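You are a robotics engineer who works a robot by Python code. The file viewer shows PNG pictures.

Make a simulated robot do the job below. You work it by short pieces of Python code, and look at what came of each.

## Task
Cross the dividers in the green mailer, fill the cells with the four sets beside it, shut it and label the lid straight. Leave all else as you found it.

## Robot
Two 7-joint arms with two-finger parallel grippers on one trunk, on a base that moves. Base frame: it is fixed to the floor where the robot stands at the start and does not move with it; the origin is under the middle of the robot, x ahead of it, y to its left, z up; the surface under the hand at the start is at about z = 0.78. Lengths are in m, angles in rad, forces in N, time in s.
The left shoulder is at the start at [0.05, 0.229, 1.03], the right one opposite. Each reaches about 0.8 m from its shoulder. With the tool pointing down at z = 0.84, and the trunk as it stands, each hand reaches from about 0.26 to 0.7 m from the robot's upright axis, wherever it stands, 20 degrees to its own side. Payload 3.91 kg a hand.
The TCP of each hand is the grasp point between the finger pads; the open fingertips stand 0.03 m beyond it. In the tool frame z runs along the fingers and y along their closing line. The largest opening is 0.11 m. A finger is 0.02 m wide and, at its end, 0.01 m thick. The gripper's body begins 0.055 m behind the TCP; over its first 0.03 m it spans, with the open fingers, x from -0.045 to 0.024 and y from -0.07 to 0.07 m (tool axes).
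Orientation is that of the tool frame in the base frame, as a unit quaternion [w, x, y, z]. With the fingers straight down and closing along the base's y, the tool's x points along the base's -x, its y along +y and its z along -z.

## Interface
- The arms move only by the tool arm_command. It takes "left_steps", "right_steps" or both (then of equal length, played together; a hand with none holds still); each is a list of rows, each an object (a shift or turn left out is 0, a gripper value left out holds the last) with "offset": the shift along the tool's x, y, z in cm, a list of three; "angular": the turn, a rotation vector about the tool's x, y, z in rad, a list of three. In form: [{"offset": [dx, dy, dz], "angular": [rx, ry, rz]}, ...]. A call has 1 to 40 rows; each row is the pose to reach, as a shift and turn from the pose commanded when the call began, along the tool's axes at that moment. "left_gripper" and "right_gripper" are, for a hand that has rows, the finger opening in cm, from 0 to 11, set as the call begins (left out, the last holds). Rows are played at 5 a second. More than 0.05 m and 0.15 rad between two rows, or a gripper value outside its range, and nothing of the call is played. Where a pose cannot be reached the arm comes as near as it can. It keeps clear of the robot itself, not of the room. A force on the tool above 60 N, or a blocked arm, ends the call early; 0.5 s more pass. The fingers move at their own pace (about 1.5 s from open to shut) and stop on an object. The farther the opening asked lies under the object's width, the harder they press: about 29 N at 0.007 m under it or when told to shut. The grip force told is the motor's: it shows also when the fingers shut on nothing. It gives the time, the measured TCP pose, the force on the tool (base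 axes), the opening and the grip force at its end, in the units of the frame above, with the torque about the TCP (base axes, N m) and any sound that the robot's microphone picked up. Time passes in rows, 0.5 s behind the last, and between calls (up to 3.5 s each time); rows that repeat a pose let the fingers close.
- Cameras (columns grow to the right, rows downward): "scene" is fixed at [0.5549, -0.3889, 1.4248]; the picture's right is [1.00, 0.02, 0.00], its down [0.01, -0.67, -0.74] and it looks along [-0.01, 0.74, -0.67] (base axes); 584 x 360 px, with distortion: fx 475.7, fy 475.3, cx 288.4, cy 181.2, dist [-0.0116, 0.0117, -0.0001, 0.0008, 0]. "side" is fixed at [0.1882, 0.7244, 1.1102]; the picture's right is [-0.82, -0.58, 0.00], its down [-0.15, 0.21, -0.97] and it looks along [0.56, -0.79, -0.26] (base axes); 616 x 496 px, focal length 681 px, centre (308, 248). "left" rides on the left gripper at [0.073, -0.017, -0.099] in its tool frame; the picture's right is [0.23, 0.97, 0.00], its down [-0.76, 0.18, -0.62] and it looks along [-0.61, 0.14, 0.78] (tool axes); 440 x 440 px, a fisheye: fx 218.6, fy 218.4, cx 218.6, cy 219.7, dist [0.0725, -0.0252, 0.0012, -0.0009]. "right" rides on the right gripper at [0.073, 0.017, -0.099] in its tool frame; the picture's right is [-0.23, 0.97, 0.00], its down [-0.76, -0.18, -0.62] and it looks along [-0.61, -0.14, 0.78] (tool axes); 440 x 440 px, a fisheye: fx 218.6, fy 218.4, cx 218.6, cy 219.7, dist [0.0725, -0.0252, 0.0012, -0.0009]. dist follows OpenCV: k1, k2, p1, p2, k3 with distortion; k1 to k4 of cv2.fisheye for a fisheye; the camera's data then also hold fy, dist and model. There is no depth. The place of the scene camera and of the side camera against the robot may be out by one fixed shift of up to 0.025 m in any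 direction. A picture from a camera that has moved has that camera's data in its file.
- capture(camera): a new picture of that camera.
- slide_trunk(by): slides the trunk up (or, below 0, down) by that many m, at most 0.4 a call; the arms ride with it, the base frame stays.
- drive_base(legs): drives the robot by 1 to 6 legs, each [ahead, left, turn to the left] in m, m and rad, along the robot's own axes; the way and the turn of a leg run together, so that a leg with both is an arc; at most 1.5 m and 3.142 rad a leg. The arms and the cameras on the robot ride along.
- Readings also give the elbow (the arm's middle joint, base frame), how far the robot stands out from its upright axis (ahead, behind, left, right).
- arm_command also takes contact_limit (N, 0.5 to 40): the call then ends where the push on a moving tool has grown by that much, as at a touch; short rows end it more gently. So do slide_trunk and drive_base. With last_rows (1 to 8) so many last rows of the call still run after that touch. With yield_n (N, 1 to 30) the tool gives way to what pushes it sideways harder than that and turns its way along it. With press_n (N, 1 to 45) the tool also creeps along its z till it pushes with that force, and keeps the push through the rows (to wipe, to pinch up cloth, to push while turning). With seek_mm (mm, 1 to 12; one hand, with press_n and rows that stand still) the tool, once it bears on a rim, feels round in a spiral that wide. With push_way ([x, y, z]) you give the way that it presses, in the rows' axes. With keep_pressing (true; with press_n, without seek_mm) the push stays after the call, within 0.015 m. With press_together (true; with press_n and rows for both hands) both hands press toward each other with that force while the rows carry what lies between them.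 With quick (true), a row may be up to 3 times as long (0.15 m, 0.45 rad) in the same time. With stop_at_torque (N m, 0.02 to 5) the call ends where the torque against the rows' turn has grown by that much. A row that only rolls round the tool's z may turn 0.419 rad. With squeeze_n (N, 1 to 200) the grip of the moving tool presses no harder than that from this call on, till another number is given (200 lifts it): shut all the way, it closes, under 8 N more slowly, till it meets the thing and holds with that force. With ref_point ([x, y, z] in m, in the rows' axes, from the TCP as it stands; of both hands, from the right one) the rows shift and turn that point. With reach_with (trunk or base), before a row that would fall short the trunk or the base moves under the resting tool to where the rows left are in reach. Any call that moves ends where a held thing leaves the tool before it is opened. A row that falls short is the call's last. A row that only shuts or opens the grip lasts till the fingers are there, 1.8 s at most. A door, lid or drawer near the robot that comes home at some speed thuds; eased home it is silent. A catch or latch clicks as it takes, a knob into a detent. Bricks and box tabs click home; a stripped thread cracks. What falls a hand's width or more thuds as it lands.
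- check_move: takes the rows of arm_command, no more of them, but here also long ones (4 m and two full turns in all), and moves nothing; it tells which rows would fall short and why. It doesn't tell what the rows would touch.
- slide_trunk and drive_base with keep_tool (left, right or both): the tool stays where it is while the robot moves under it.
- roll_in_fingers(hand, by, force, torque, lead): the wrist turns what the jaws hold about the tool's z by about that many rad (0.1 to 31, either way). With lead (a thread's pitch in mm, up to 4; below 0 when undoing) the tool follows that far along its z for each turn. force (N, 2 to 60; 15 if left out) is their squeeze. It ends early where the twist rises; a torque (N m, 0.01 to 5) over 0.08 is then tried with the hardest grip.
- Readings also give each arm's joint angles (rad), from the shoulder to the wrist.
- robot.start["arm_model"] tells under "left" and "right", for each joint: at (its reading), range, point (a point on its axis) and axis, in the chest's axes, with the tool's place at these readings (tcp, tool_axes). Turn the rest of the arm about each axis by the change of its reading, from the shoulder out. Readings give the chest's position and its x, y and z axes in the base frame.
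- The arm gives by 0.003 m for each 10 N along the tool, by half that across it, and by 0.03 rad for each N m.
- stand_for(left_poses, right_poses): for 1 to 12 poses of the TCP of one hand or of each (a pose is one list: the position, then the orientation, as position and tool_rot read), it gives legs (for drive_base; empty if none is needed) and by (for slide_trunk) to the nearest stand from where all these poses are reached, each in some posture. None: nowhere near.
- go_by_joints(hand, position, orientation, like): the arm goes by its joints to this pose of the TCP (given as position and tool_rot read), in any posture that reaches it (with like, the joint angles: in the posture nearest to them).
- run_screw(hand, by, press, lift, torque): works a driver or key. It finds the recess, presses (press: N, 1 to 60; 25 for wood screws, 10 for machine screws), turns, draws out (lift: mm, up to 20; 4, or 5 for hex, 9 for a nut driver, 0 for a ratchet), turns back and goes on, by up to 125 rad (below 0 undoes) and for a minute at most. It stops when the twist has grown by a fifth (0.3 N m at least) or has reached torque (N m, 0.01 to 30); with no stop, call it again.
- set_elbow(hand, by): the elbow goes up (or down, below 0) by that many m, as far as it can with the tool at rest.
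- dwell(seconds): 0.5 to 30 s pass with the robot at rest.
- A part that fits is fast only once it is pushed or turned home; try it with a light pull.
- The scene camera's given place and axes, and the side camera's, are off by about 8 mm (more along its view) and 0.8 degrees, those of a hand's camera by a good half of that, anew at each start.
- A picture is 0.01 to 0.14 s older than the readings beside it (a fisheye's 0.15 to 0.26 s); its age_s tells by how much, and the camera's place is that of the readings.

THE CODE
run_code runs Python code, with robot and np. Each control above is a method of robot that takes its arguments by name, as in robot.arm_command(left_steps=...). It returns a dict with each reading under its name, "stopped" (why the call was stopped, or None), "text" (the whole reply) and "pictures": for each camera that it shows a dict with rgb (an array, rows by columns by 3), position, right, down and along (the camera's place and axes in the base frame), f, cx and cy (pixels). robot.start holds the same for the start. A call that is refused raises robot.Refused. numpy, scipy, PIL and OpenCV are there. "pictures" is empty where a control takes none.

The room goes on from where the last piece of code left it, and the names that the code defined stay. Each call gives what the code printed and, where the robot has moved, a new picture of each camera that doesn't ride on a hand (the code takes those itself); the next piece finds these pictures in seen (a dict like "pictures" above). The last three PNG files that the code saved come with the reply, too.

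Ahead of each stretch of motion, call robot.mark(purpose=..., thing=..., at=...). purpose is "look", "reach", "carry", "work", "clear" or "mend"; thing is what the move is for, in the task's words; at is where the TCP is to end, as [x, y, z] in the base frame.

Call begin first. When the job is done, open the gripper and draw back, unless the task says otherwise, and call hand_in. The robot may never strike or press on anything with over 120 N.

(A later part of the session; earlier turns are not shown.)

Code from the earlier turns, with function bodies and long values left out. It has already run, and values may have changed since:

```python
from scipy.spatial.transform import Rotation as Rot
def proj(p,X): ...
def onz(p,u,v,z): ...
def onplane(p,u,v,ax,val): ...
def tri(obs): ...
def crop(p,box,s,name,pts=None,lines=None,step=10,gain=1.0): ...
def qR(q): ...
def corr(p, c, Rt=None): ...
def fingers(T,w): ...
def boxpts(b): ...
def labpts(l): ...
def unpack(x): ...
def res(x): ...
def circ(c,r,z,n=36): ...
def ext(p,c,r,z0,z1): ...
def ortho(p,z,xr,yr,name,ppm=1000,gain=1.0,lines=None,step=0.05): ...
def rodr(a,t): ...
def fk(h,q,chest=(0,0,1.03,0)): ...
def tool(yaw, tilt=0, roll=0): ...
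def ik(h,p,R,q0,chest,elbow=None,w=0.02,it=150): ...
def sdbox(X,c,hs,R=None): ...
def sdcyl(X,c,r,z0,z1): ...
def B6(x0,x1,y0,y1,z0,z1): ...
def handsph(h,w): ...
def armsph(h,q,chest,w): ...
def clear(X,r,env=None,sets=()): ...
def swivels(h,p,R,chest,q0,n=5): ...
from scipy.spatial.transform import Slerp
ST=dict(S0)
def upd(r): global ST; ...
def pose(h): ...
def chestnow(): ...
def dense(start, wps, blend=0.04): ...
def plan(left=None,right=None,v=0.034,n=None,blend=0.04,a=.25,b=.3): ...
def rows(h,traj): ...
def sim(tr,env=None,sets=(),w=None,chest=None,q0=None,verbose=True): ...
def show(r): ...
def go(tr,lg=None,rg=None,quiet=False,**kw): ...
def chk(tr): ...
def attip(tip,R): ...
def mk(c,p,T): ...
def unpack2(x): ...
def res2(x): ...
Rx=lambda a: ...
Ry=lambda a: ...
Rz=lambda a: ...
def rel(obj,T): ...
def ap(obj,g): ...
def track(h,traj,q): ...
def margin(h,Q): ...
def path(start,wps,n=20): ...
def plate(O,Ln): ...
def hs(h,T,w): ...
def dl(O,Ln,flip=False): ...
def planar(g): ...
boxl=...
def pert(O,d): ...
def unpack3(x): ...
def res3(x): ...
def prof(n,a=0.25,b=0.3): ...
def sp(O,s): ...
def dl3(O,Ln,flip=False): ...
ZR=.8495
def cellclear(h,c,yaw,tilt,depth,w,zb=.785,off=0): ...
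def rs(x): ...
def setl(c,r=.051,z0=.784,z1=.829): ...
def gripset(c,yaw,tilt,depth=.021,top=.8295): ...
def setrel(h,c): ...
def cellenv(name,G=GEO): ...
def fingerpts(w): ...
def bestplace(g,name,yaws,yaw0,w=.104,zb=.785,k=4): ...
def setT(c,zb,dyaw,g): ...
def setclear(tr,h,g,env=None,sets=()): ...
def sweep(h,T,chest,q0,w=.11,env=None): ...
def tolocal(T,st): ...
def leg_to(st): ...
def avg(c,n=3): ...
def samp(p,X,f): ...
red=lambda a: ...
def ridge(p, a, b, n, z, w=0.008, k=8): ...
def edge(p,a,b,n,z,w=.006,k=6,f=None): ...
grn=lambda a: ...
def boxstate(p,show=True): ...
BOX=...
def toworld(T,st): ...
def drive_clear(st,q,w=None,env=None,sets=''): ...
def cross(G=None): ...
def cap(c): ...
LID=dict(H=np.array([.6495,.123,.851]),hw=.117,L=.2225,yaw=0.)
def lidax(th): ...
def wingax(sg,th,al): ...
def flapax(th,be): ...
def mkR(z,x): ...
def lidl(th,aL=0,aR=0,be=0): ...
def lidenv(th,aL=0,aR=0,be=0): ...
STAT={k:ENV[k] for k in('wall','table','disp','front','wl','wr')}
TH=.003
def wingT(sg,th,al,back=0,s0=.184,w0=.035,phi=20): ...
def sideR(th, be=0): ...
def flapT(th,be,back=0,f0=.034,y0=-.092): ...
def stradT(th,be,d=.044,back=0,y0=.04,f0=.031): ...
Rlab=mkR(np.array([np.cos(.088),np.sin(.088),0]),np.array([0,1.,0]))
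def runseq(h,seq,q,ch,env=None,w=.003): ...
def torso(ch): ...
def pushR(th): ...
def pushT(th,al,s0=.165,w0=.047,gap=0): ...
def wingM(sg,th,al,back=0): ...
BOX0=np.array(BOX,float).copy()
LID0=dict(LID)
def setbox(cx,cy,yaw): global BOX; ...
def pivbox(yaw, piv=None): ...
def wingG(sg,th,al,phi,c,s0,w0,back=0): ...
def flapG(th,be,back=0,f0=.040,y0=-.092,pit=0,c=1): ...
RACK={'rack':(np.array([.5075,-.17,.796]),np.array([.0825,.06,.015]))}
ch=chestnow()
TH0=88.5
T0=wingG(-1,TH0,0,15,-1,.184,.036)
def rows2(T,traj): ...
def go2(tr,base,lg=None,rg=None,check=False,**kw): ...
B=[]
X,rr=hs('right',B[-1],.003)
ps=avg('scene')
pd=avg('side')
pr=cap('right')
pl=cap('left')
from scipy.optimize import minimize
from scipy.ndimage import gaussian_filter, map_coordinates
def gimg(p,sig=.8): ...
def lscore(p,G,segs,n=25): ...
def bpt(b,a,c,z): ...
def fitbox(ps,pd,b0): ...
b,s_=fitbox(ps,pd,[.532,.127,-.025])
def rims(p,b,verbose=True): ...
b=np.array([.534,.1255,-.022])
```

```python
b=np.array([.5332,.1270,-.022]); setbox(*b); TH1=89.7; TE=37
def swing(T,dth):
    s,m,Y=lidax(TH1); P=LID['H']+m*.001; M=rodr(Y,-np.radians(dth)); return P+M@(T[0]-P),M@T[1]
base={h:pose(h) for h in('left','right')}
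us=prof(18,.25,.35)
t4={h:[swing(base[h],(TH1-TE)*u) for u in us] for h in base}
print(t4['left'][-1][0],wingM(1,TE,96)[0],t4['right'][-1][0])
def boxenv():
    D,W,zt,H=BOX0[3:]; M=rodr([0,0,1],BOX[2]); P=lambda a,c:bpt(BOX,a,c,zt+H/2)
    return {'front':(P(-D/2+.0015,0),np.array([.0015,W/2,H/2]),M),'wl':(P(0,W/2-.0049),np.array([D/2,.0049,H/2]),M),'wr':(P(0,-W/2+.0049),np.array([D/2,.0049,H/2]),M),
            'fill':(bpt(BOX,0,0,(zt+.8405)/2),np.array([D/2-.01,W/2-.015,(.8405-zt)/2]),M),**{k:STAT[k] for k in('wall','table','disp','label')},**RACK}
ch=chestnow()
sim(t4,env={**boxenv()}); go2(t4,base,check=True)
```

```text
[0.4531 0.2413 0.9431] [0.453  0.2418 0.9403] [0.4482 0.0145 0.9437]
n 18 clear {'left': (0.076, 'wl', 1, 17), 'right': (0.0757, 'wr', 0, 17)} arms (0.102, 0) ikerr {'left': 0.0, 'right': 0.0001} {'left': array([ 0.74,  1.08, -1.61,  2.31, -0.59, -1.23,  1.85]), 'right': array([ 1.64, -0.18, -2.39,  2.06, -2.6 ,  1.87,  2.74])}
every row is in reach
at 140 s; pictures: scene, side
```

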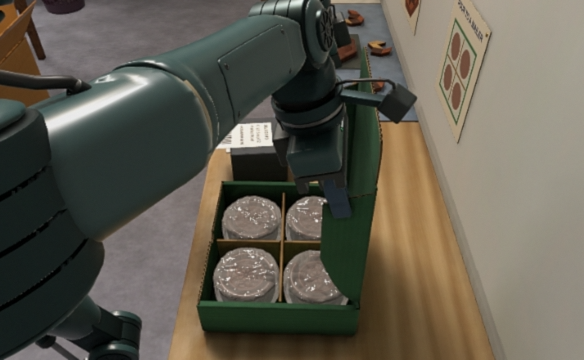

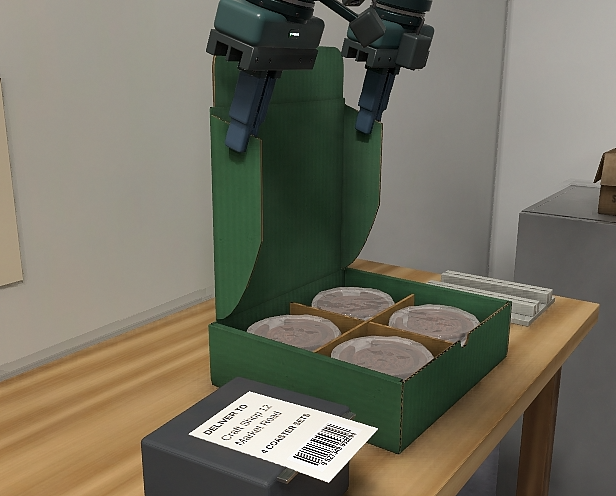

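```python
robot.mark(purpose='work',thing='swing the mailer lid down with its wings going inside the walls',at=list(map(float,t4['left'][-1][0])))
r=go2(t4,base)
ps=avg('scene'); pd=avg('side'); pr=cap('right'); pl=cap('left')
L_=lidl(TE,97,97,0)+boxl(BOX,s=.0098)[:2]
crop(pd,(170,100,560,480),2.4,'b.png',lines=L_,gain=1.3)
crop(ps,(150,100,420,350),3.6,'a.png',lines=L_,gain=1.5)
crop(pl,(0,0,440,440),2,'c.png',step=20,gain=1.5,lines=L_)
```

```text
stopped: None t 143.8
left [0.4527, 0.2392, 0.9442] [0.593, -0.049, 0.804, -0.022] F [-3.1, 1.5, 2.5] T [0.04, -0.18, 0.04] w 0.0022 gf 15.3 q [ 0.7   1.07 -1.57  2.3  -0.61 -1.23  1.84] el [0.1735, 0.5048, 1.0919]
right [0.4484, 0.0136, 0.9427] [-0.006, 0.82, -0.047, 0.571] F [-2.1, -1.2, 3.1] T [-0.05, -0.22, -0.01] w 0.0021 gf 13.5 q [ 1.63 -0.19 -2.41  2.04 -2.6   1.88  2.75] el [0.421, -0.1231, 1.2225]
   left joints allow a turn about the tool's z of: [5.236, -2.967]
   right joints allow a turn about the tool's z of: [0.524, -5.934]
   robot x, y, heading: [0.0595, 0.0018, 0.086]
   chest position: [0.0589, 0.0009, 1.22]
   stops so far: 1
  err left [-0.4 -2.1  1.1] [ 0.12 -0.57  0.14]
  err right [ 0.2 -0.9 -1. ] [-0.12 -0.48 -0.1 ]
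  cam-tcp right [ 0.5 -0.2  0.2]
  cam-tcp left [ 0.  -0.5 -1. ]
at 144 s; pictures: scene, side, b.png, a.png, c.png
```

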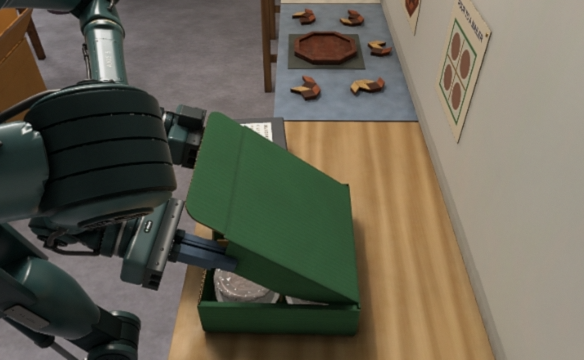

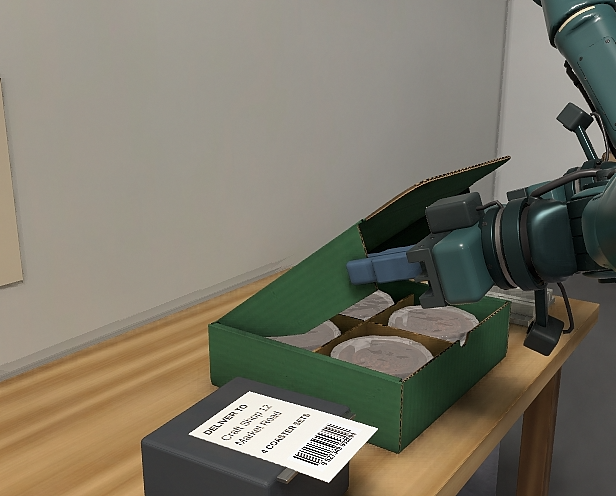

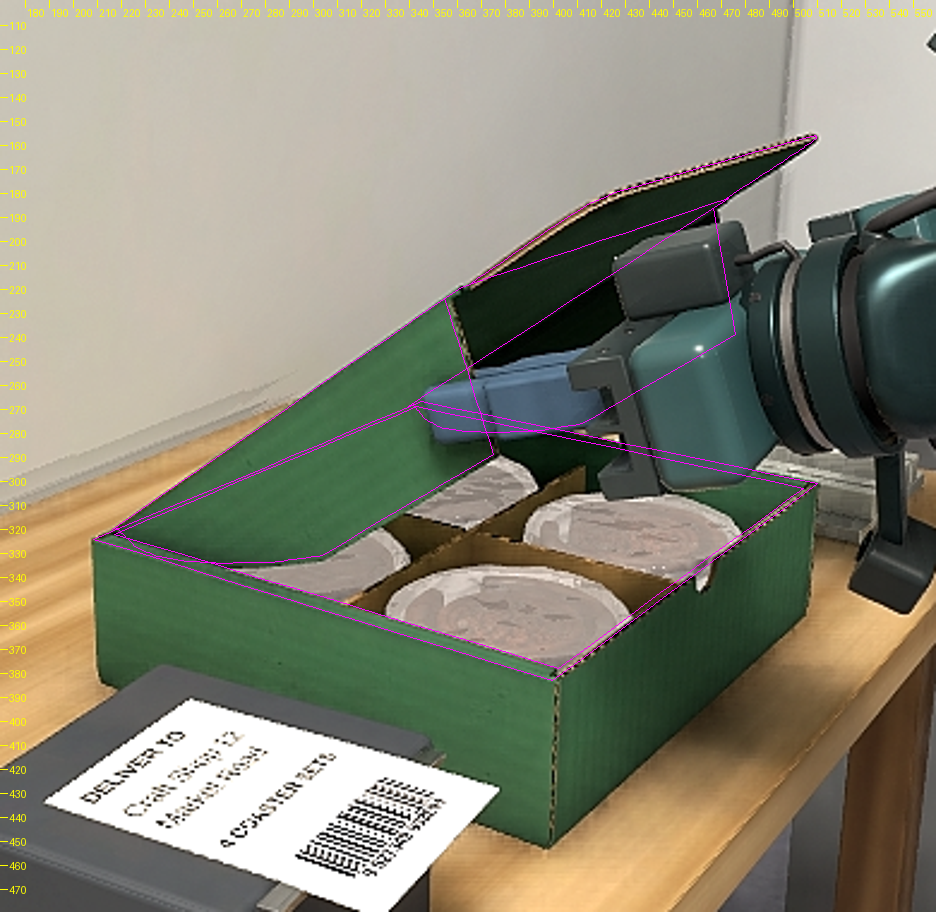

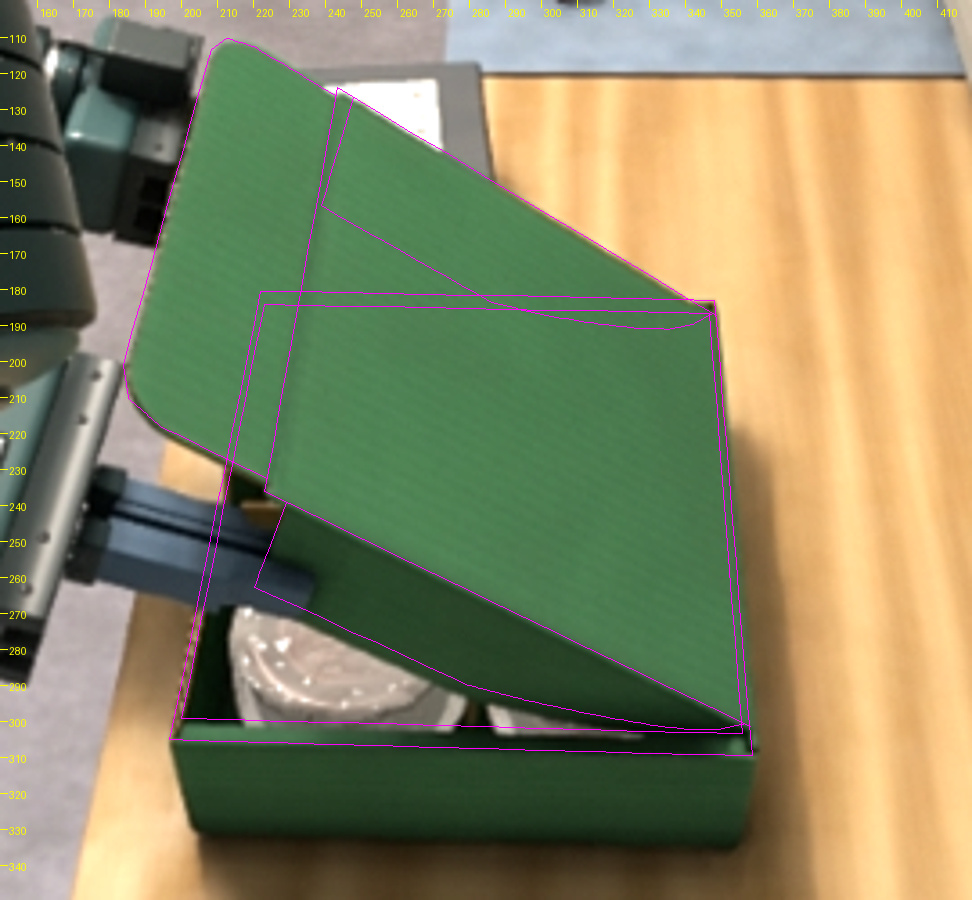

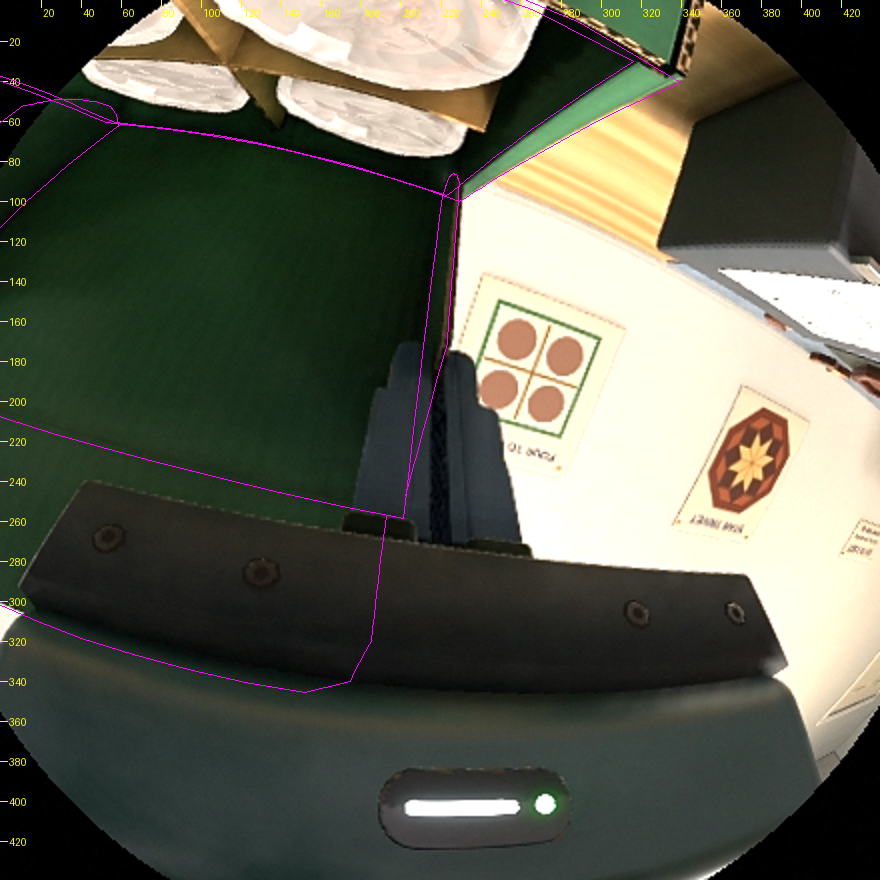

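```python
LID0['L']=LID['L']=.2215
ch=chestnow(); q0=np.array(ST['right_joint angles']); TR=pose('right')
FP=dict(f0=.041,y0=-.097,pit=6)
F1=flapG(TE,0,**FP); Fb=flapG(TE,0,.04,**FP)
env={**lidenv(TE,96,88,0),**boxenv(),**torso(ch)}
Tb=(TR[0]-TR[1][:,2]*.032,TR[1])
res=[]
import itertools
for za,zy,yawx,P in itertools.product((.3,0,-.2),(.2,.45,.7),(-25,0,25),([.43,-.10,.97],[.46,-.11,.96])):
    z=np.array([za,zy,-1.]); Rm=mkR(z,rodr([0,0,1],np.radians(yawx))@np.array([1.,0,0]))
    R1=Slerp([0,1],Rot.from_matrix([TR[1],Rm]))(.25).as_matrix()
    w=[(Tb[0],Tb[1],.02),(Tb[0]+[-.005,-.07,0],R1,.04),(np.array(P),Rm,.08),(Fb[0],Fb[1],.02),F1]
    f,Lp=dense(TR,w); seq=[f(u*Lp) for u in np.linspace(0,1,25)[1:]]
    Q,o=runseq('right',seq,q0,ch,env=env,w=.025)
    res.append((round(Lp,3),za,zy,yawx,P[0],Q[:,7].max().round(3),margin('right',Q).min(),np.abs(np.diff(Q[:,:7],axis=0)).max().round(2),min(o[3:20]),Q[-1,:7].round(1)))
for x in sorted(res,key=lambda x:x[0]):
    if x[5]<.002: print(x)
```

```text
(np.float64(0.761), 0.3, 0.45, -25, 0.46, np.float64(0.0), np.float64(0.0), np.float64(0.42), (0.0384, 'lid', 19), array([ 0.8,  0.9, -1.4,  1.9, -0.1,  0.6,  0.1]))
(np.float64(0.764), 0.3, 0.45, 0, 0.43, np.float64(0.0), np.float64(0.0), np.float64(0.39), (0.0361, 'flap', 19), array([ 0.9,  0.9, -1.5,  1.9, -0. ,  0.6,  0. ]))
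(np.float64(0.764), 0.3, 0.45, 0, 0.46, np.float64(0.0), np.float64(0.0), np.float64(0.37), (0.0379, 'lid', 19), array([ 0.9,  0.9, -1.5,  1.9,  0. ,  0.6,  0. ]))
(np.float64(0.773), 0, 0.7, -25, 0.43, np.float64(0.0), np.float64(0.0), np.float64(0.42), (0.0361, 'wingR', 3), array([ 0.9,  0.9, -1.5,  1.9,  0. ,  0.6,  0. ]))
(np.float64(0.773), 0, 0.7, -25, 0.46, np.float64(0.0), np.float64(0.0), np.float64(0.45), (0.036, 'wingR', 3), array([ 0.9,  0.9, -1.5,  1.9,  0. ,  0.6, -0. ]))
(np.float64(0.778), 0, 0.7, 0, 0.43, np.float64(0.0), np.float64(0.0), np.float64(0.5), (0.0387, 'wingR', 3), array([ 1. ,  0.9, -1.6,  1.9,  0.1,  0.6, -0.1]))
(np.float64(0.778), 0, 0.7, 0, 0.46, np.float64(0.0), np.float64(0.0), np.float64(0.58), (0.0385, 'wingR', 3), array([ 1. ,  0.9, -1.6,  1.9,  0.1,  0.6, -0.1]))
(np.float64(0.789), 0.3, 0.2, -25, 0.43, np.float64(0.0), np.float64(0.04), np.float64(0.38), (0.0359, 'flap', 19), array([ 0.8,  0.9, -1.3,  1.9, -0.1,  0.6,  0.1]))
(np.float64(0.789), 0.3, 0.2, -25, 0.46, np.float64(0.0), np.float64(0.04), np.float64(0.32), (0.037, 'lid', 19), array([ 0.8,  0.9, -1.4,  1.9, -0.1,  0.6,  0.1]))
(np.float64(0.801), 0, 0.45, -25, 0.43, np.float64(0.0), np.float64(0.04), np.float64(0.27), (0.039, 'flap', 19), array([ 0.9,  0.9, -1.5,  1.9, -0. ,  0.6,  0. ]))
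(np.float64(0.801), 0, 0.45, -25, 0.46, np.float64(0.0), np.float64(0.0), np.float64(0.34), (0.0391, 'lid', 19), array([ 0.9,  0.9, -1.5,  1.9,  0. ,  0.6,  0. ]))
(np.float64(0.803), 0.3, 0.2, 0, 0.43, np.float64(0.0), np.float64(0.0), np.float64(0.3), (0.0349, 'flap', 19), array([ 0.9,  0.9, -1.5,  1.9, -0. ,  0.6,  0. ]))
(np.float64(0.803), 0.3, 0.2, 0, 0.46, np.float64(0.0), np.float64(0.0), np.float64(0.25), (0.0369, 'flap', 19), array([ 0.9,  0.9, -1.5,  1.9,  0. ,  0.6,  0. ]))
(np.float64(0.804), 0, 0.45, 0, 0.43, np.float64(0.0), np.float64(0.0), np.float64(0.37), (0.0378, 'flap', 19), array([ 0.9,  0.9, -1.6,  1.9,  0.1,  0.6, -0.1]))
(np.float64(0.804), 0, 0.45, 0, 0.46, np.float64(0.0), np.float64(0.0), np.float64(0.41), (0.0389, 'lid', 19), array([ 1. ,  0.9, -1.6,  1.9,  0.1,  0.6, -0.1]))
(np.float64(0.804), -0.2, 0.7, -25, 0.43, np.float64(0.0), np.float64(0.0), np.float64(0.46), (0.0352, 'wingR', 3), array([ 0.9,  0.9, -1.5,  1.9,  0.1,  0.6, -0. ]))
(np.float64(0.804), -0.2, 0.7, -25, 0.46, np.float64(0.0), np.float64(0.0), np.float64(0.51), (0.0351, 'wingR', 3), array([ 0.9,  0.9, -1.5,  1.9,  0.1,  0.6, -0. ]))
(np.float64(0.807), -0.2, 0.7, 0, 0.43, np.float64(0.0), np.float64(0.0), np.float64(0.51), (0.0372, 'wingR', 3), array([ 1. ,  0.9, -1.6,  1.9,  0.2,  0.6, -0.1]))
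(np.float64(0.832), 0.3, 0.45, 25, 0.43, np.float64(0.0), np.float64(0.0), np.float64(0.36), (0.0354, 'flap', 19), array([ 1. ,  0.9, -1.6,  1.9,  0.1,  0.6, -0.1]))
(np.float64(0.839), -0.2, 0.45, 0, 0.43, np.float64(0.0), np.float64(0.0), np.float64(0.45), (0.039, 'flap', 19), array([ 1. ,  0.9, -1.6,  1.9,  0.2,  0.6, -0.1]))
(np.float64(0.839), -0.2, 0.45, 0, 0.46, np.float64(0.0), np.float64(0.0), np.float64(0.46), (0.0398, 'lid', 19), array([ 1. ,  0.9, -1.6,  1.9,  0.2,  0.6, -0.1]))
(np.float64(0.84), -0.2, 0.45, -25, 0.43, np.float64(0.0), np.float64(0.05), np.float64(0.28), (0.0385, 'flap', 3), array([ 0.9,  0.9, -1.5,  1.9,  0. ,  0.6,  0. ]))
(np.float64(0.84), -0.2, 0.45, -25, 0.46, np.float64(0.0), np.float64(0.05), np.float64(0.33), (0.0379, 'flap', 3), array([ 0.9,  0.9, -1.5,  1.9,  0. ,  0.6, -0. ]))
(np.float64(0.841), 0, 0.2, -25, 0.43, np.float64(0.0), np.float64(0.05), np.float64(0.2), (0.0372, 'flap', 19), array([ 0.8,  0.9, -1.4,  1.9, -0.1,  0.6,  0.1]))
(np.float64(0.841), 0, 0.2, -25, 0.46, np.float64(0.0), np.float64(0.05), np.float64(0.19), (0.0365, 'flap', 4), array([ 0.8,  0.9, -1.4,  1.9, -0.1,  0.6,  0.1]))
(np.float64(0.846), 0, 0.2, 0, 0.43, np.float64(0.0), np.float64(0.05), np.float64(0.26), (0.0365, 'flap', 19), array([ 0.9,  0.9, -1.5,  1.9,  0.1,  0.6, -0. ]))
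(np.float64(0.846), 0, 0.2, 0, 0.46, np.float64(0.0), np.float64(0.0), np.float64(0.32), (0.0376, 'lid', 19), array([ 0.9,  0.9, -1.6,  1.9,  0.1,  0.6, -0.1]))
(np.float64(0.861), 0, 0.45, 25, 0.43, np.float64(0.0), np.float64(0.0), np.float64(0.43), (0.0369, 'flap', 19), array([ 1. ,  0.9, -1.6,  1.9,  0.2,  0.6, -0.1]))
(np.float64(0.861), 0, 0.45, 25, 0.46, np.float64(0.0), np.float64(0.0), np.float64(0.49), (0.0392, 'flap', 19), array([ 1. ,  0.9, -1.7,  1.9,  0.2,  0.6, -0.1]))
(np.float64(0.884), 0.3, 0.2, 25, 0.43, np.float64(0.0), np.float64(0.0), np.float64(0.26), (0.0346, 'flap', 19), array([ 1. ,  0.9, -1.6,  1.9,  0.1,  0.6, -0.1]))
(np.float64(0.884), 0.3, 0.2, 25, 0.46, np.float64(0.0), np.float64(0.0), np.float64(0.26), (0.0367, 'flap', 19), array([ 1. ,  0.9, -1.6,  1.9,  0.1,  0.6, -0.1]))
(np.float64(0.885), -0.2, 0.2, 0, 0.43, np.float64(0.0), np.float64(0.05), np.float64(0.31), (0.0376, 'flap', 19), array([ 0.9,  0.9, -1.6,  1.9,  0.1,  0.6, -0.1]))
(np.float64(0.885), -0.2, 0.2, 0, 0.46, np.float64(0.0), np.float64(0.05), np.float64(0.35), (0.0384, 'lid', 19), array([ 1. ,  0.9, -1.6,  1.9,  0.1,  0.6, -0.1]))
(np.float64(0.886), -0.2, 0.2, -25, 0.43, np.float64(0.0), np.float64(0.05), np.float64(0.2), (0.0349, 'flap', 4), array([ 0.8,  0.9, -1.4,  1.9, -0.1,  0.6,  0.1]))
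(np.float64(0.886), -0.2, 0.2, -25, 0.46, np.float64(0.0), np.float64(0.05), np.float64(0.22), (0.0335, 'flap', 4), array([ 0.8,  0.9, -1.4,  1.9, -0.1,  0.6,  0.1]))
(np.float64(0.889), -0.2, 0.45, 25, 0.43, np.float64(0.0), np.float64(0.0), np.float64(0.54), (0.0381, 'flap', 19), array([ 1. ,  0.9, -1.7,  1.9,  0.2,  0.6, -0.2]))
(np.float64(0.889), -0.2, 0.45, 25, 0.46, np.float64(0.0), np.float64(0.0), np.float64(0.58), (0.0405, 'lid', 19), array([ 1.1,  0.9, -1.7,  1.9,  0.3,  0.6, -0.2]))
(np.float64(0.911), 0, 0.2, 25, 0.43, np.float64(0.0), np.float64(0.0), np.float64(0.4), (0.036, 'flap', 19), array([ 1. ,  0.9, -1.6,  1.9,  0.2,  0.6, -0.1]))
(np.float64(0.911), 0, 0.2, 25, 0.46, np.float64(0.0), np.float64(0.0), np.float64(0.42), (0.0382, 'flap', 19), array([ 1. ,  0.9, -1.7,  1.9,  0.2,  0.6, -0.1]))
(np.float64(0.94), -0.2, 0.2, 25, 0.43, np.float64(0.0), np.float64(0.0), np.float64(0.46), (0.0371, 'flap', 19), array([ 1. ,  0.9, -1.7,  1.9,  0.2,  0.6, -0.2]))
(np.float64(0.94), -0.2, 0.2, 25, 0.46, np.float64(0.0), np.float64(0.0), np.float64(0.48), (0.0395, 'flap', 19), array([ 1. ,  0.9, -1.7,  1.9,  0.2,  0.6, -0.2]))
at 144 s; pictures: none, as the robot has not moved
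```

```python
robot.mark(purpose='clear',thing='right wing of the mailer lid',at=list(map(float,pose('right')[0])))
r=go({'right':[pose('right')]},rg=2.5)
ps=avg('scene'); pr=cap('right')
crop(ps,(150,180,400,350),4,'a.png',lines=lidl(TE,97,88,0)[2:3],gain=1.6)
crop(pr,(0,0,440,440),2,'c.png',step=20,gain=1.5,lines=lidl(TE,97,88,0))
```

```text
stopped: None t 145.0
left [0.4528, 0.2392, 0.9445] [0.592, -0.049, 0.804, -0.022] F [-2.3, 2.3, 3.1] T [0.06, -0.17, 0.02] w 0.0022 gf 15.3 q [ 0.7   1.07 -1.57  2.3  -0.61 -1.23  1.84] el [0.173, 0.5049, 1.0884]
right [0.4489, 0.0134, 0.9425] [-0.007, 0.819, -0.044, 0.572] F [-0.3, -0.1, 0.0] T [-0.01, -0.01, 0.02] w 0.0252 gf 0.0 q [ 1.63 -0.19 -2.41  2.04 -2.61  1.88  2.74] el [0.421, -0.1231, 1.2225]
   right joints allow a turn about the tool's z of: [0.524, -5.934]
   robot x, y, heading: [0.0595, 0.0018, 0.086]
   chest position: [0.0594, 0.0009, 1.22]
   stops so far: 1
  err right [ 0.5 -0.2 -0.2] [-0.11 -0.17  0.34]
  cam-tcp right [0.6 0.1 0.4]
at 145 s; pictures: scene, side, a.png, c.png
```

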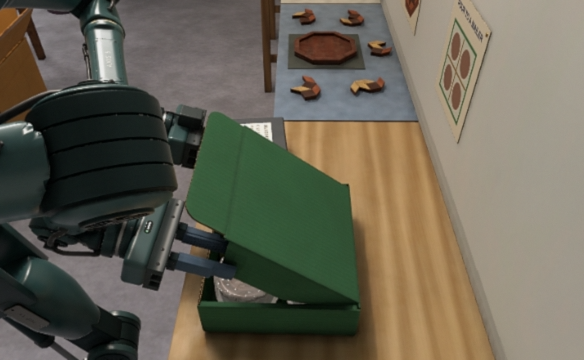

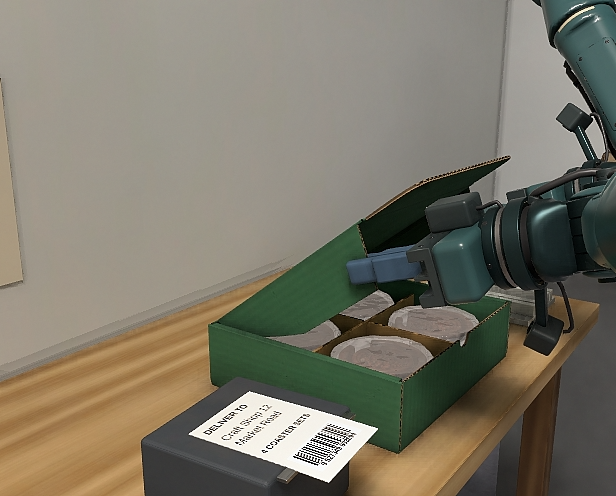

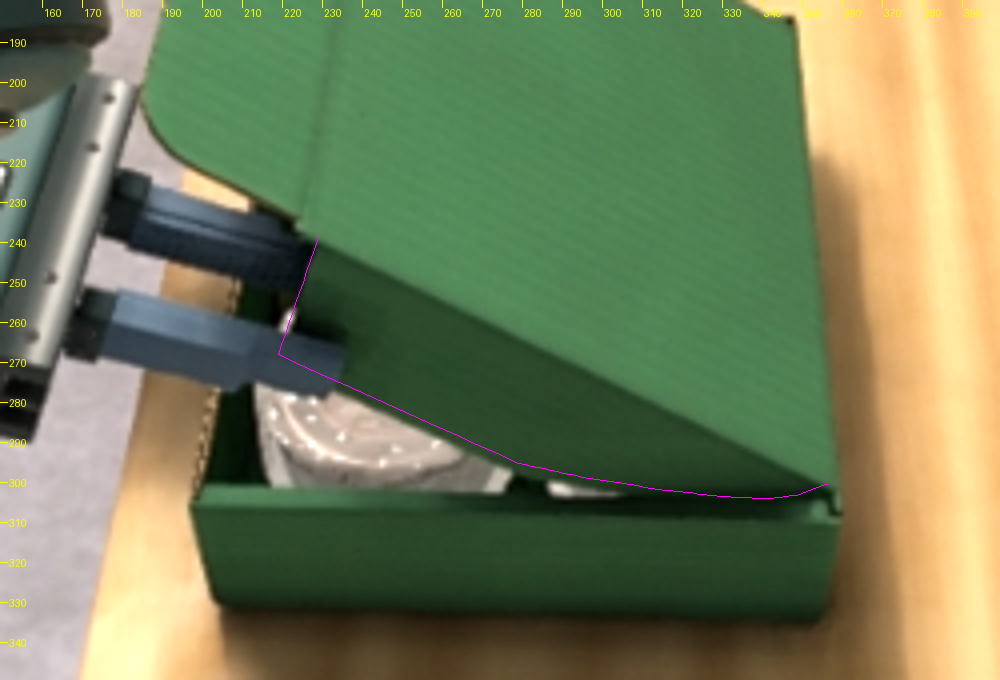

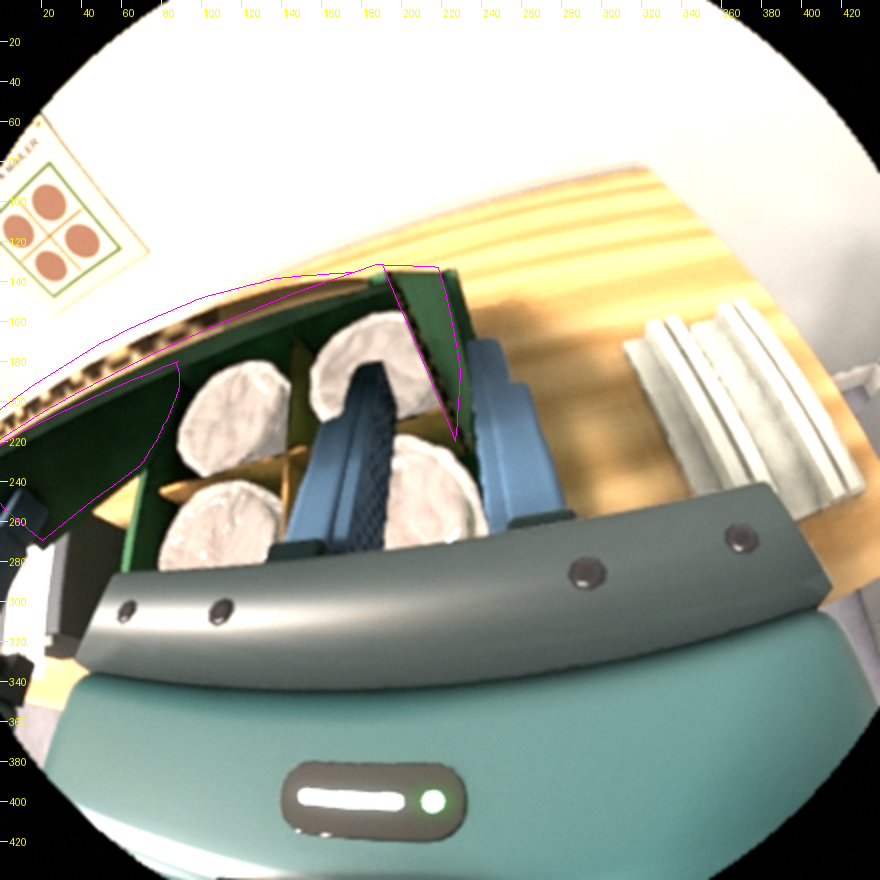

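```python
TR=pose('right'); Tb=(TR[0]-TR[1][:,2]*.03,TR[1])
Rm=mkR(np.array([0,.25,-1.]),rodr([0,0,1],np.radians(-22))@np.array([1.,0,0]))
R1=Slerp([0,1],Rot.from_matrix([TR[1],Rm]))(.4).as_matrix()
w=[(Tb[0],Tb[1],.02),(Tb[0]+[-.005,-.07,0],R1,.04),(np.array([.44,-.10,.97]),Rm,.08),(Fb[0],Fb[1],.02),F1]
t5=plan(right=w,v=.036,a=.15,b=.25)
sim(t5,env=env,w={'right':.025}); c=chk(t5)
Q,o=runseq('right',t5['right'],np.array(ST['right_joint angles']),chestnow(),env=env,w=.025); print(margin('right',Q)); print(o)
```

```text
n 29 clear {'right': (0.0069, 'wingR', 31, 3)} arms (0.1009, 1) ikerr {'right': 0.0001} {'right': array([ 0.81,  0.89, -1.39,  1.88, -0.08,  0.6 ,  0.09])}
every row is in reach
[0.99 0.19 0.16 0.12 0.26 0.05 0.22]
[(0.0081, 'wingR', 0), (0.0082, 'wingR', 1), (0.0133, 'wingR', 2), (0.0069, 'wingR', 3), (0.0118, 'wingR', 4), (0.0259, 'wingR', 5), (0.0308, 'flap', 6), (0.0357, 'flap', 7), (0.0415, 'flap', 8), (0.047, 'flap', 9), (0.0559, 'flap', 10), (0.0668, 'flap', 11), (0.0751, 'wingR', 12), (0.0743, 'wingR', 13), (0.0711, 'wingR', 14), (0.0661, 'wingR', 15), (0.0607, 'wingR', 16), (0.0545, 'lid', 17), (0.0483, 'lid', 18), (0.0432, 'lid', 19), (0.0395, 'lid', 20), (0.0352, 'flap', 21), (0.0321, 'flap', 22), (0.0298, 'flap', 23), (0.024, 'flap', 24), (0.0141, 'flap', 25), (0.0095, 'flap', 26), (0.0095, 'flap', 27), (0.0095, 'flap', 28)]
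at 145 s; pictures: scene, side
```

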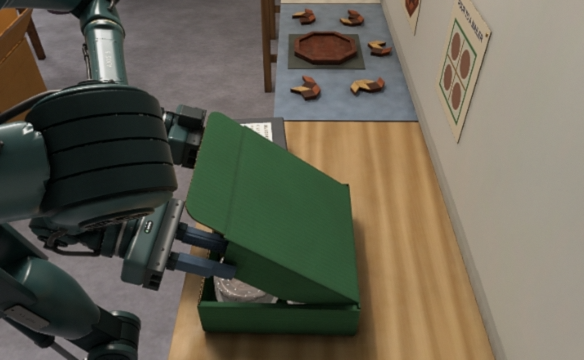

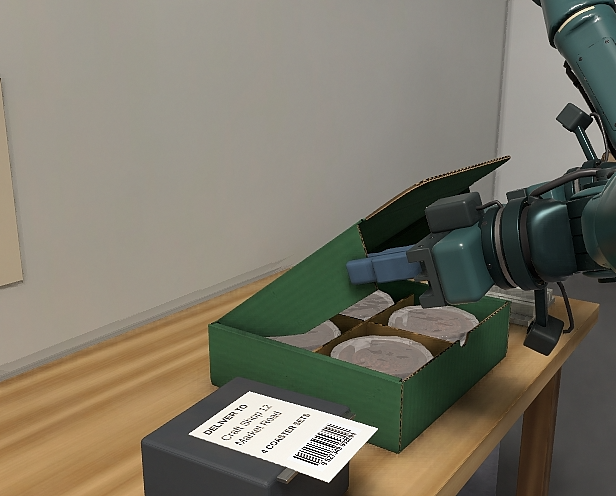

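```python
Tb=(TR[0]-TR[1][:,2]*.034,TR[1])
w=[(Tb[0],Tb[1],.018),(Tb[0]+[-.005,-.07,0],R1,.04),(np.array([.44,-.10,.97]),Rm,.08),(Fb[0],Fb[1],.02),F1]
t5=plan(right=w,v=.036,a=.15,b=.25)
c=chk(t5)
assert 'every row' in c['text']
robot.mark(purpose='reach',thing='tuck flap of the mailer lid',at=list(map(float,F1[0])))
r=go(t5)
ps=avg('scene'); pd=avg('side'); pr=cap('right')
L_=lidl(TE,97,86,0)
crop(ps,(140,150,400,350),4,'a.png',lines=L_+fingers(pose('right'),.025),gain=1.5)
crop(pd,(330,110,600,330),3.6,'b.png',lines=L_+fingers(pose('right'),.025),gain=1.3)
crop(pr,(80,0,360,300),3,'c.png',step=20,gain=1.3,lines=L_)
```

```text
every row is in reach
stopped: None t 151.1
left [0.4528, 0.2392, 0.9444] [0.592, -0.048, 0.804, -0.023] F [-2.8, 1.6, 2.9] T [0.07, -0.18, 0.02] w 0.0022 gf 15.5 q [ 0.7   1.07 -1.57  2.3  -0.61 -1.23  1.84] el [0.173, 0.5049, 1.0884]
right [0.4373, 0.0048, 1.0048] [0.684, -0.654, 0.201, 0.252] F [-0.2, 0.4, 1.6] T [-0.02, 0.02, 0.03] w 0.0252 gf 0.0 q [ 0.75  0.88 -1.31  1.87 -0.17  0.6   0.17] el [0.2956, -0.4315, 1.0678]
   right joints allow a turn about the tool's z of: [3.665, -3.84]
   robot x, y, heading: [0.0595, 0.0017, 0.086]
   chest position: [0.0593, 0.0009, 1.2201]
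   stops so far: 1
  err right [ 1.5  0.8 -0.2] [-0.01  0.46 -0.31]
  cam-tcp right [-0.   1.3  0.1]
at 151 s; pictures: scene, side, a.png, b.png, c.png
```

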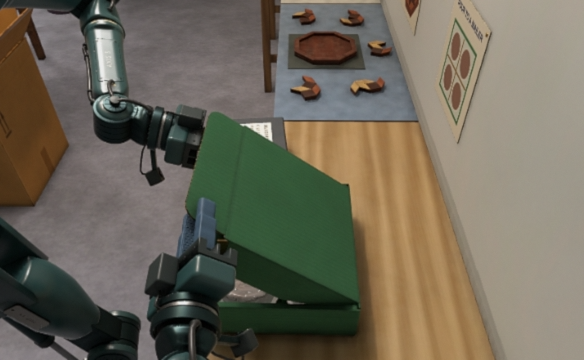

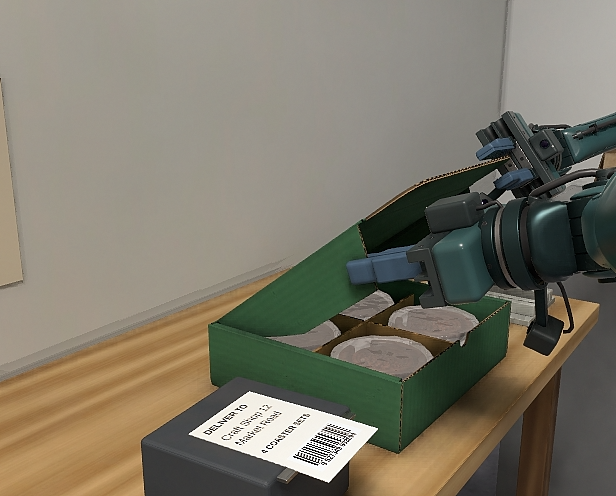

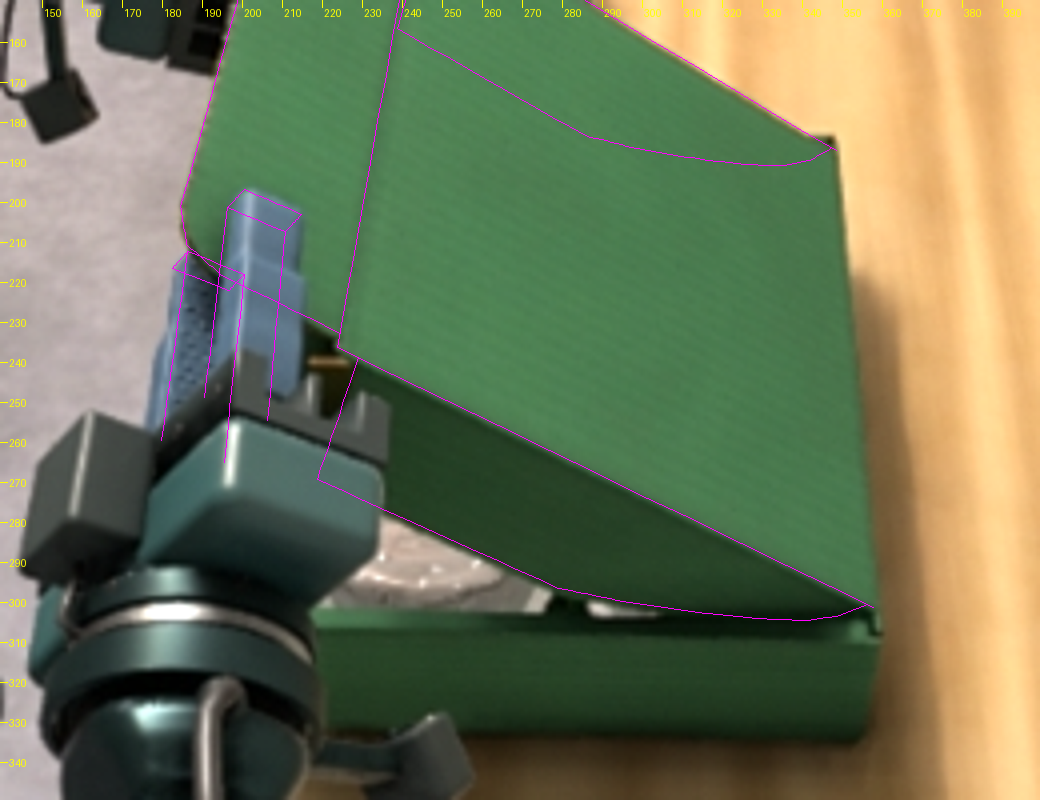

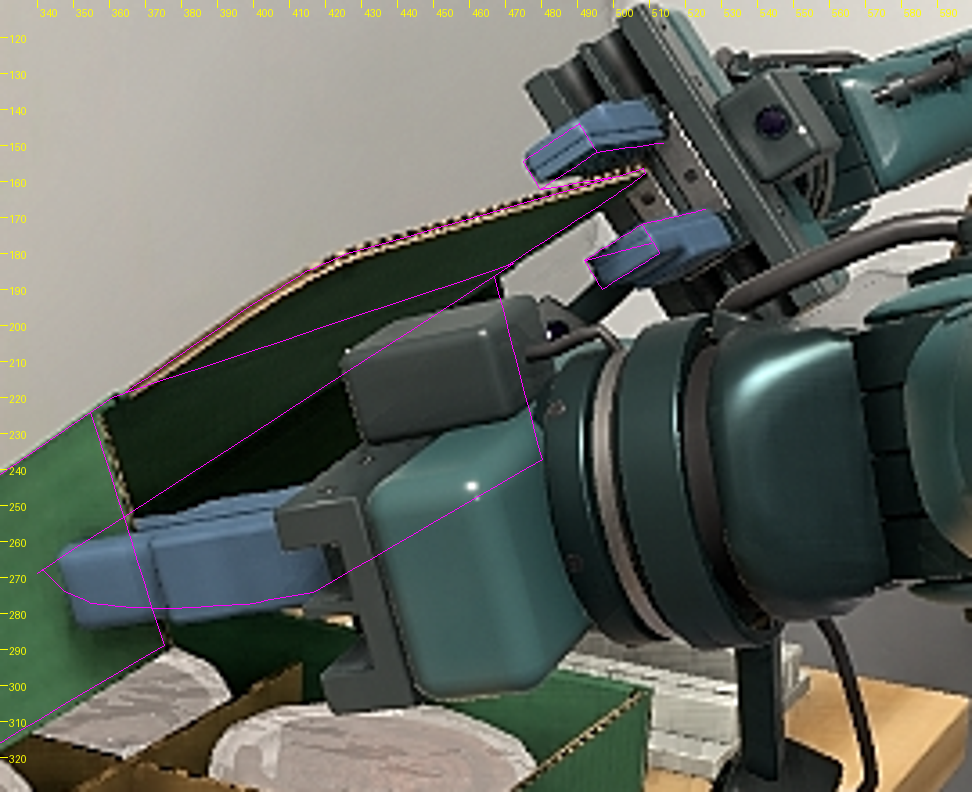

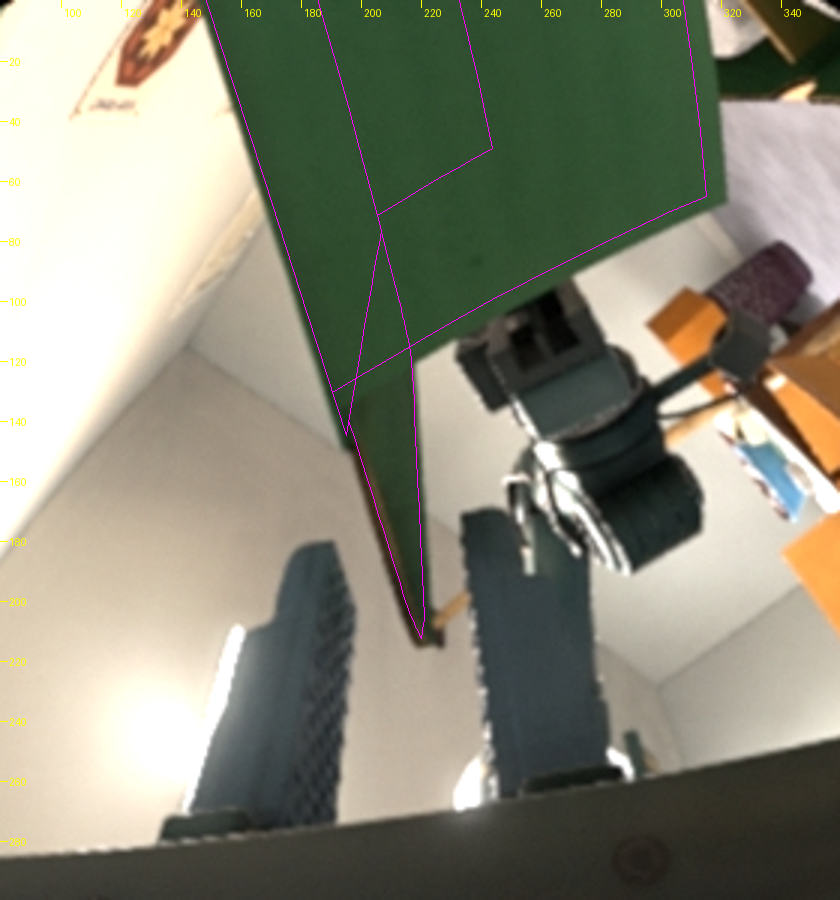

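```python
robot.mark(purpose='reach',thing='tuck flap of the mailer lid',at=list(map(float,pose('right')[0])))
r=go({'right':[pose('right')]},rg=0,squeeze_n=200)
print(Rlab.round(2))
def flapM(th,be,back=0,out=0):
    p,R=flapG(th,be,back,**FP); C,f,n,Y=flapax(th,be); s,m,_=lidax(th); return p+(m-n)*TH/2-n*out,R
def pressT(th,gap=0,s0=.19,y0=.01,R=None):
    s,m,Y=lidax(th); return attip(LID['H']+s0*s+y0*Y-m*gap,R)
ch=chestnow(); qL=np.array(ST['left_joint angles']); TL=pose('left')
for nm,Rp in {'down,cam near':mkR(np.array([0,0,-1.]),np.array([-1.,0,0])),'down,cam left':mkR(np.array([0,0,-1.]),np.array([0,1.,0])),'60,cam left':mkR(np.array([.5,0,-.866]),np.array([0,1.,0])),'60,cam near':mkR(np.array([.5,0,-.866]),np.array([-1.,0,0])),'60,diag':mkR(np.array([.5,-.2,-.866]),np.array([-.6,1.,0]))}.items():
    Tb=(TL[0]-TL[1][:,2]*.034,TL[1]); R1=Slerp([0,1],Rot.from_matrix([TL[1],Rp]))(.3).as_matrix()
    w=[(Tb[0],Tb[1],.018),(Tb[0]+[-.015,.06,.03],R1,.04),pressT(19,.06,y0=.08,R=Rp),pressT(19,.012,R=Rp)]
    A=path(TL,w,20)+[pressT(t,R=Rp) for t in(14,7,0)]
    Bq=path(A[-1],[pressT(0,.05,R=Rp),attip(np.array([.37,.383,.856]),Rlab),attip(np.array([.41,.383,.856]),Rlab)],20)
    Q,o=runseq('left',A+Bq,qL,ch,env={**torso(ch)})
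    print(nm,Q[:,7].max().round(3),margin('left',Q[:23]),margin('left',Q[23:]),np.abs(np.diff(Q[:,:7],axis=0)).max().round(2),min(o))
```

```text
stopped: None t 151.9
left [0.4528, 0.2392, 0.9443] [0.592, -0.048, 0.804, -0.023] F [-2.8, 2.3, 2.7] T [0.04, -0.13, 0.03] w 0.0022 gf 15.3 q [ 0.7   1.07 -1.57  2.3  -0.61 -1.23  1.84] el [0.1707, 0.5055, 1.0928]
right [0.4381, 0.005, 1.0038] [0.684, -0.655, 0.201, 0.252] F [1.5, -0.4, 0.5] T [-0.02, -0.05, 0.06] w 0.002 gf 28.9 q [ 0.75  0.87 -1.31  1.87 -0.17  0.61  0.17] el [0.2956, -0.4315, 1.0678]
   right joints allow a turn about the tool's z of: [3.665, -3.84]
   robot x, y, heading: [0.0595, 0.0017, 0.086]
   chest position: [0.0588, 0.0014, 1.2203]
   stops so far: 1
  err right [ 0.8  0.2 -1. ] [-0.08 -0.03  0.02]
[[-0.09  0.    1.  ]
 [ 1.   -0.    0.09]
 [ 0.    1.    0.  ]]
down,cam near 0.016 [1.67 0.97 0.97 0.   1.5  0.37 1.16] [1.74 0.97 0.   0.19 1.64 0.24 1.83] 0.28 (0.0941, 'torso', 33)
down,cam left 0.0 [1.55 0.97 0.92 0.02 1.42 0.46 1.16] [1.66 0.97 0.55 0.13 1.52 0.5  2.06] 0.4 (0.1128, 'torso', 2)
60,cam left 0.0 [1.62 1.05 0.8  0.   2.04 0.55 1.16] [1.78 1.07 0.46 0.13 1.54 0.47 2.05] 0.27 (0.1076, 'torso', 30)
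60,cam near 0.014 [1.81 1.08 0.97 0.   2.11 0.47 1.16] [1.92 1.08 0.06 0.16 1.67 0.28 1.54] 0.21 (0.085, 'torso', 31)
60,diag 0.0 [1.68 1.05 0.88 0.01 1.98 0.74 1.16] [1.73 1.22 0.57 0.13 1.52 0.5  2.06] 0.24 (0.112, 'torso', 2)
at 152 s; pictures: scene, side
```

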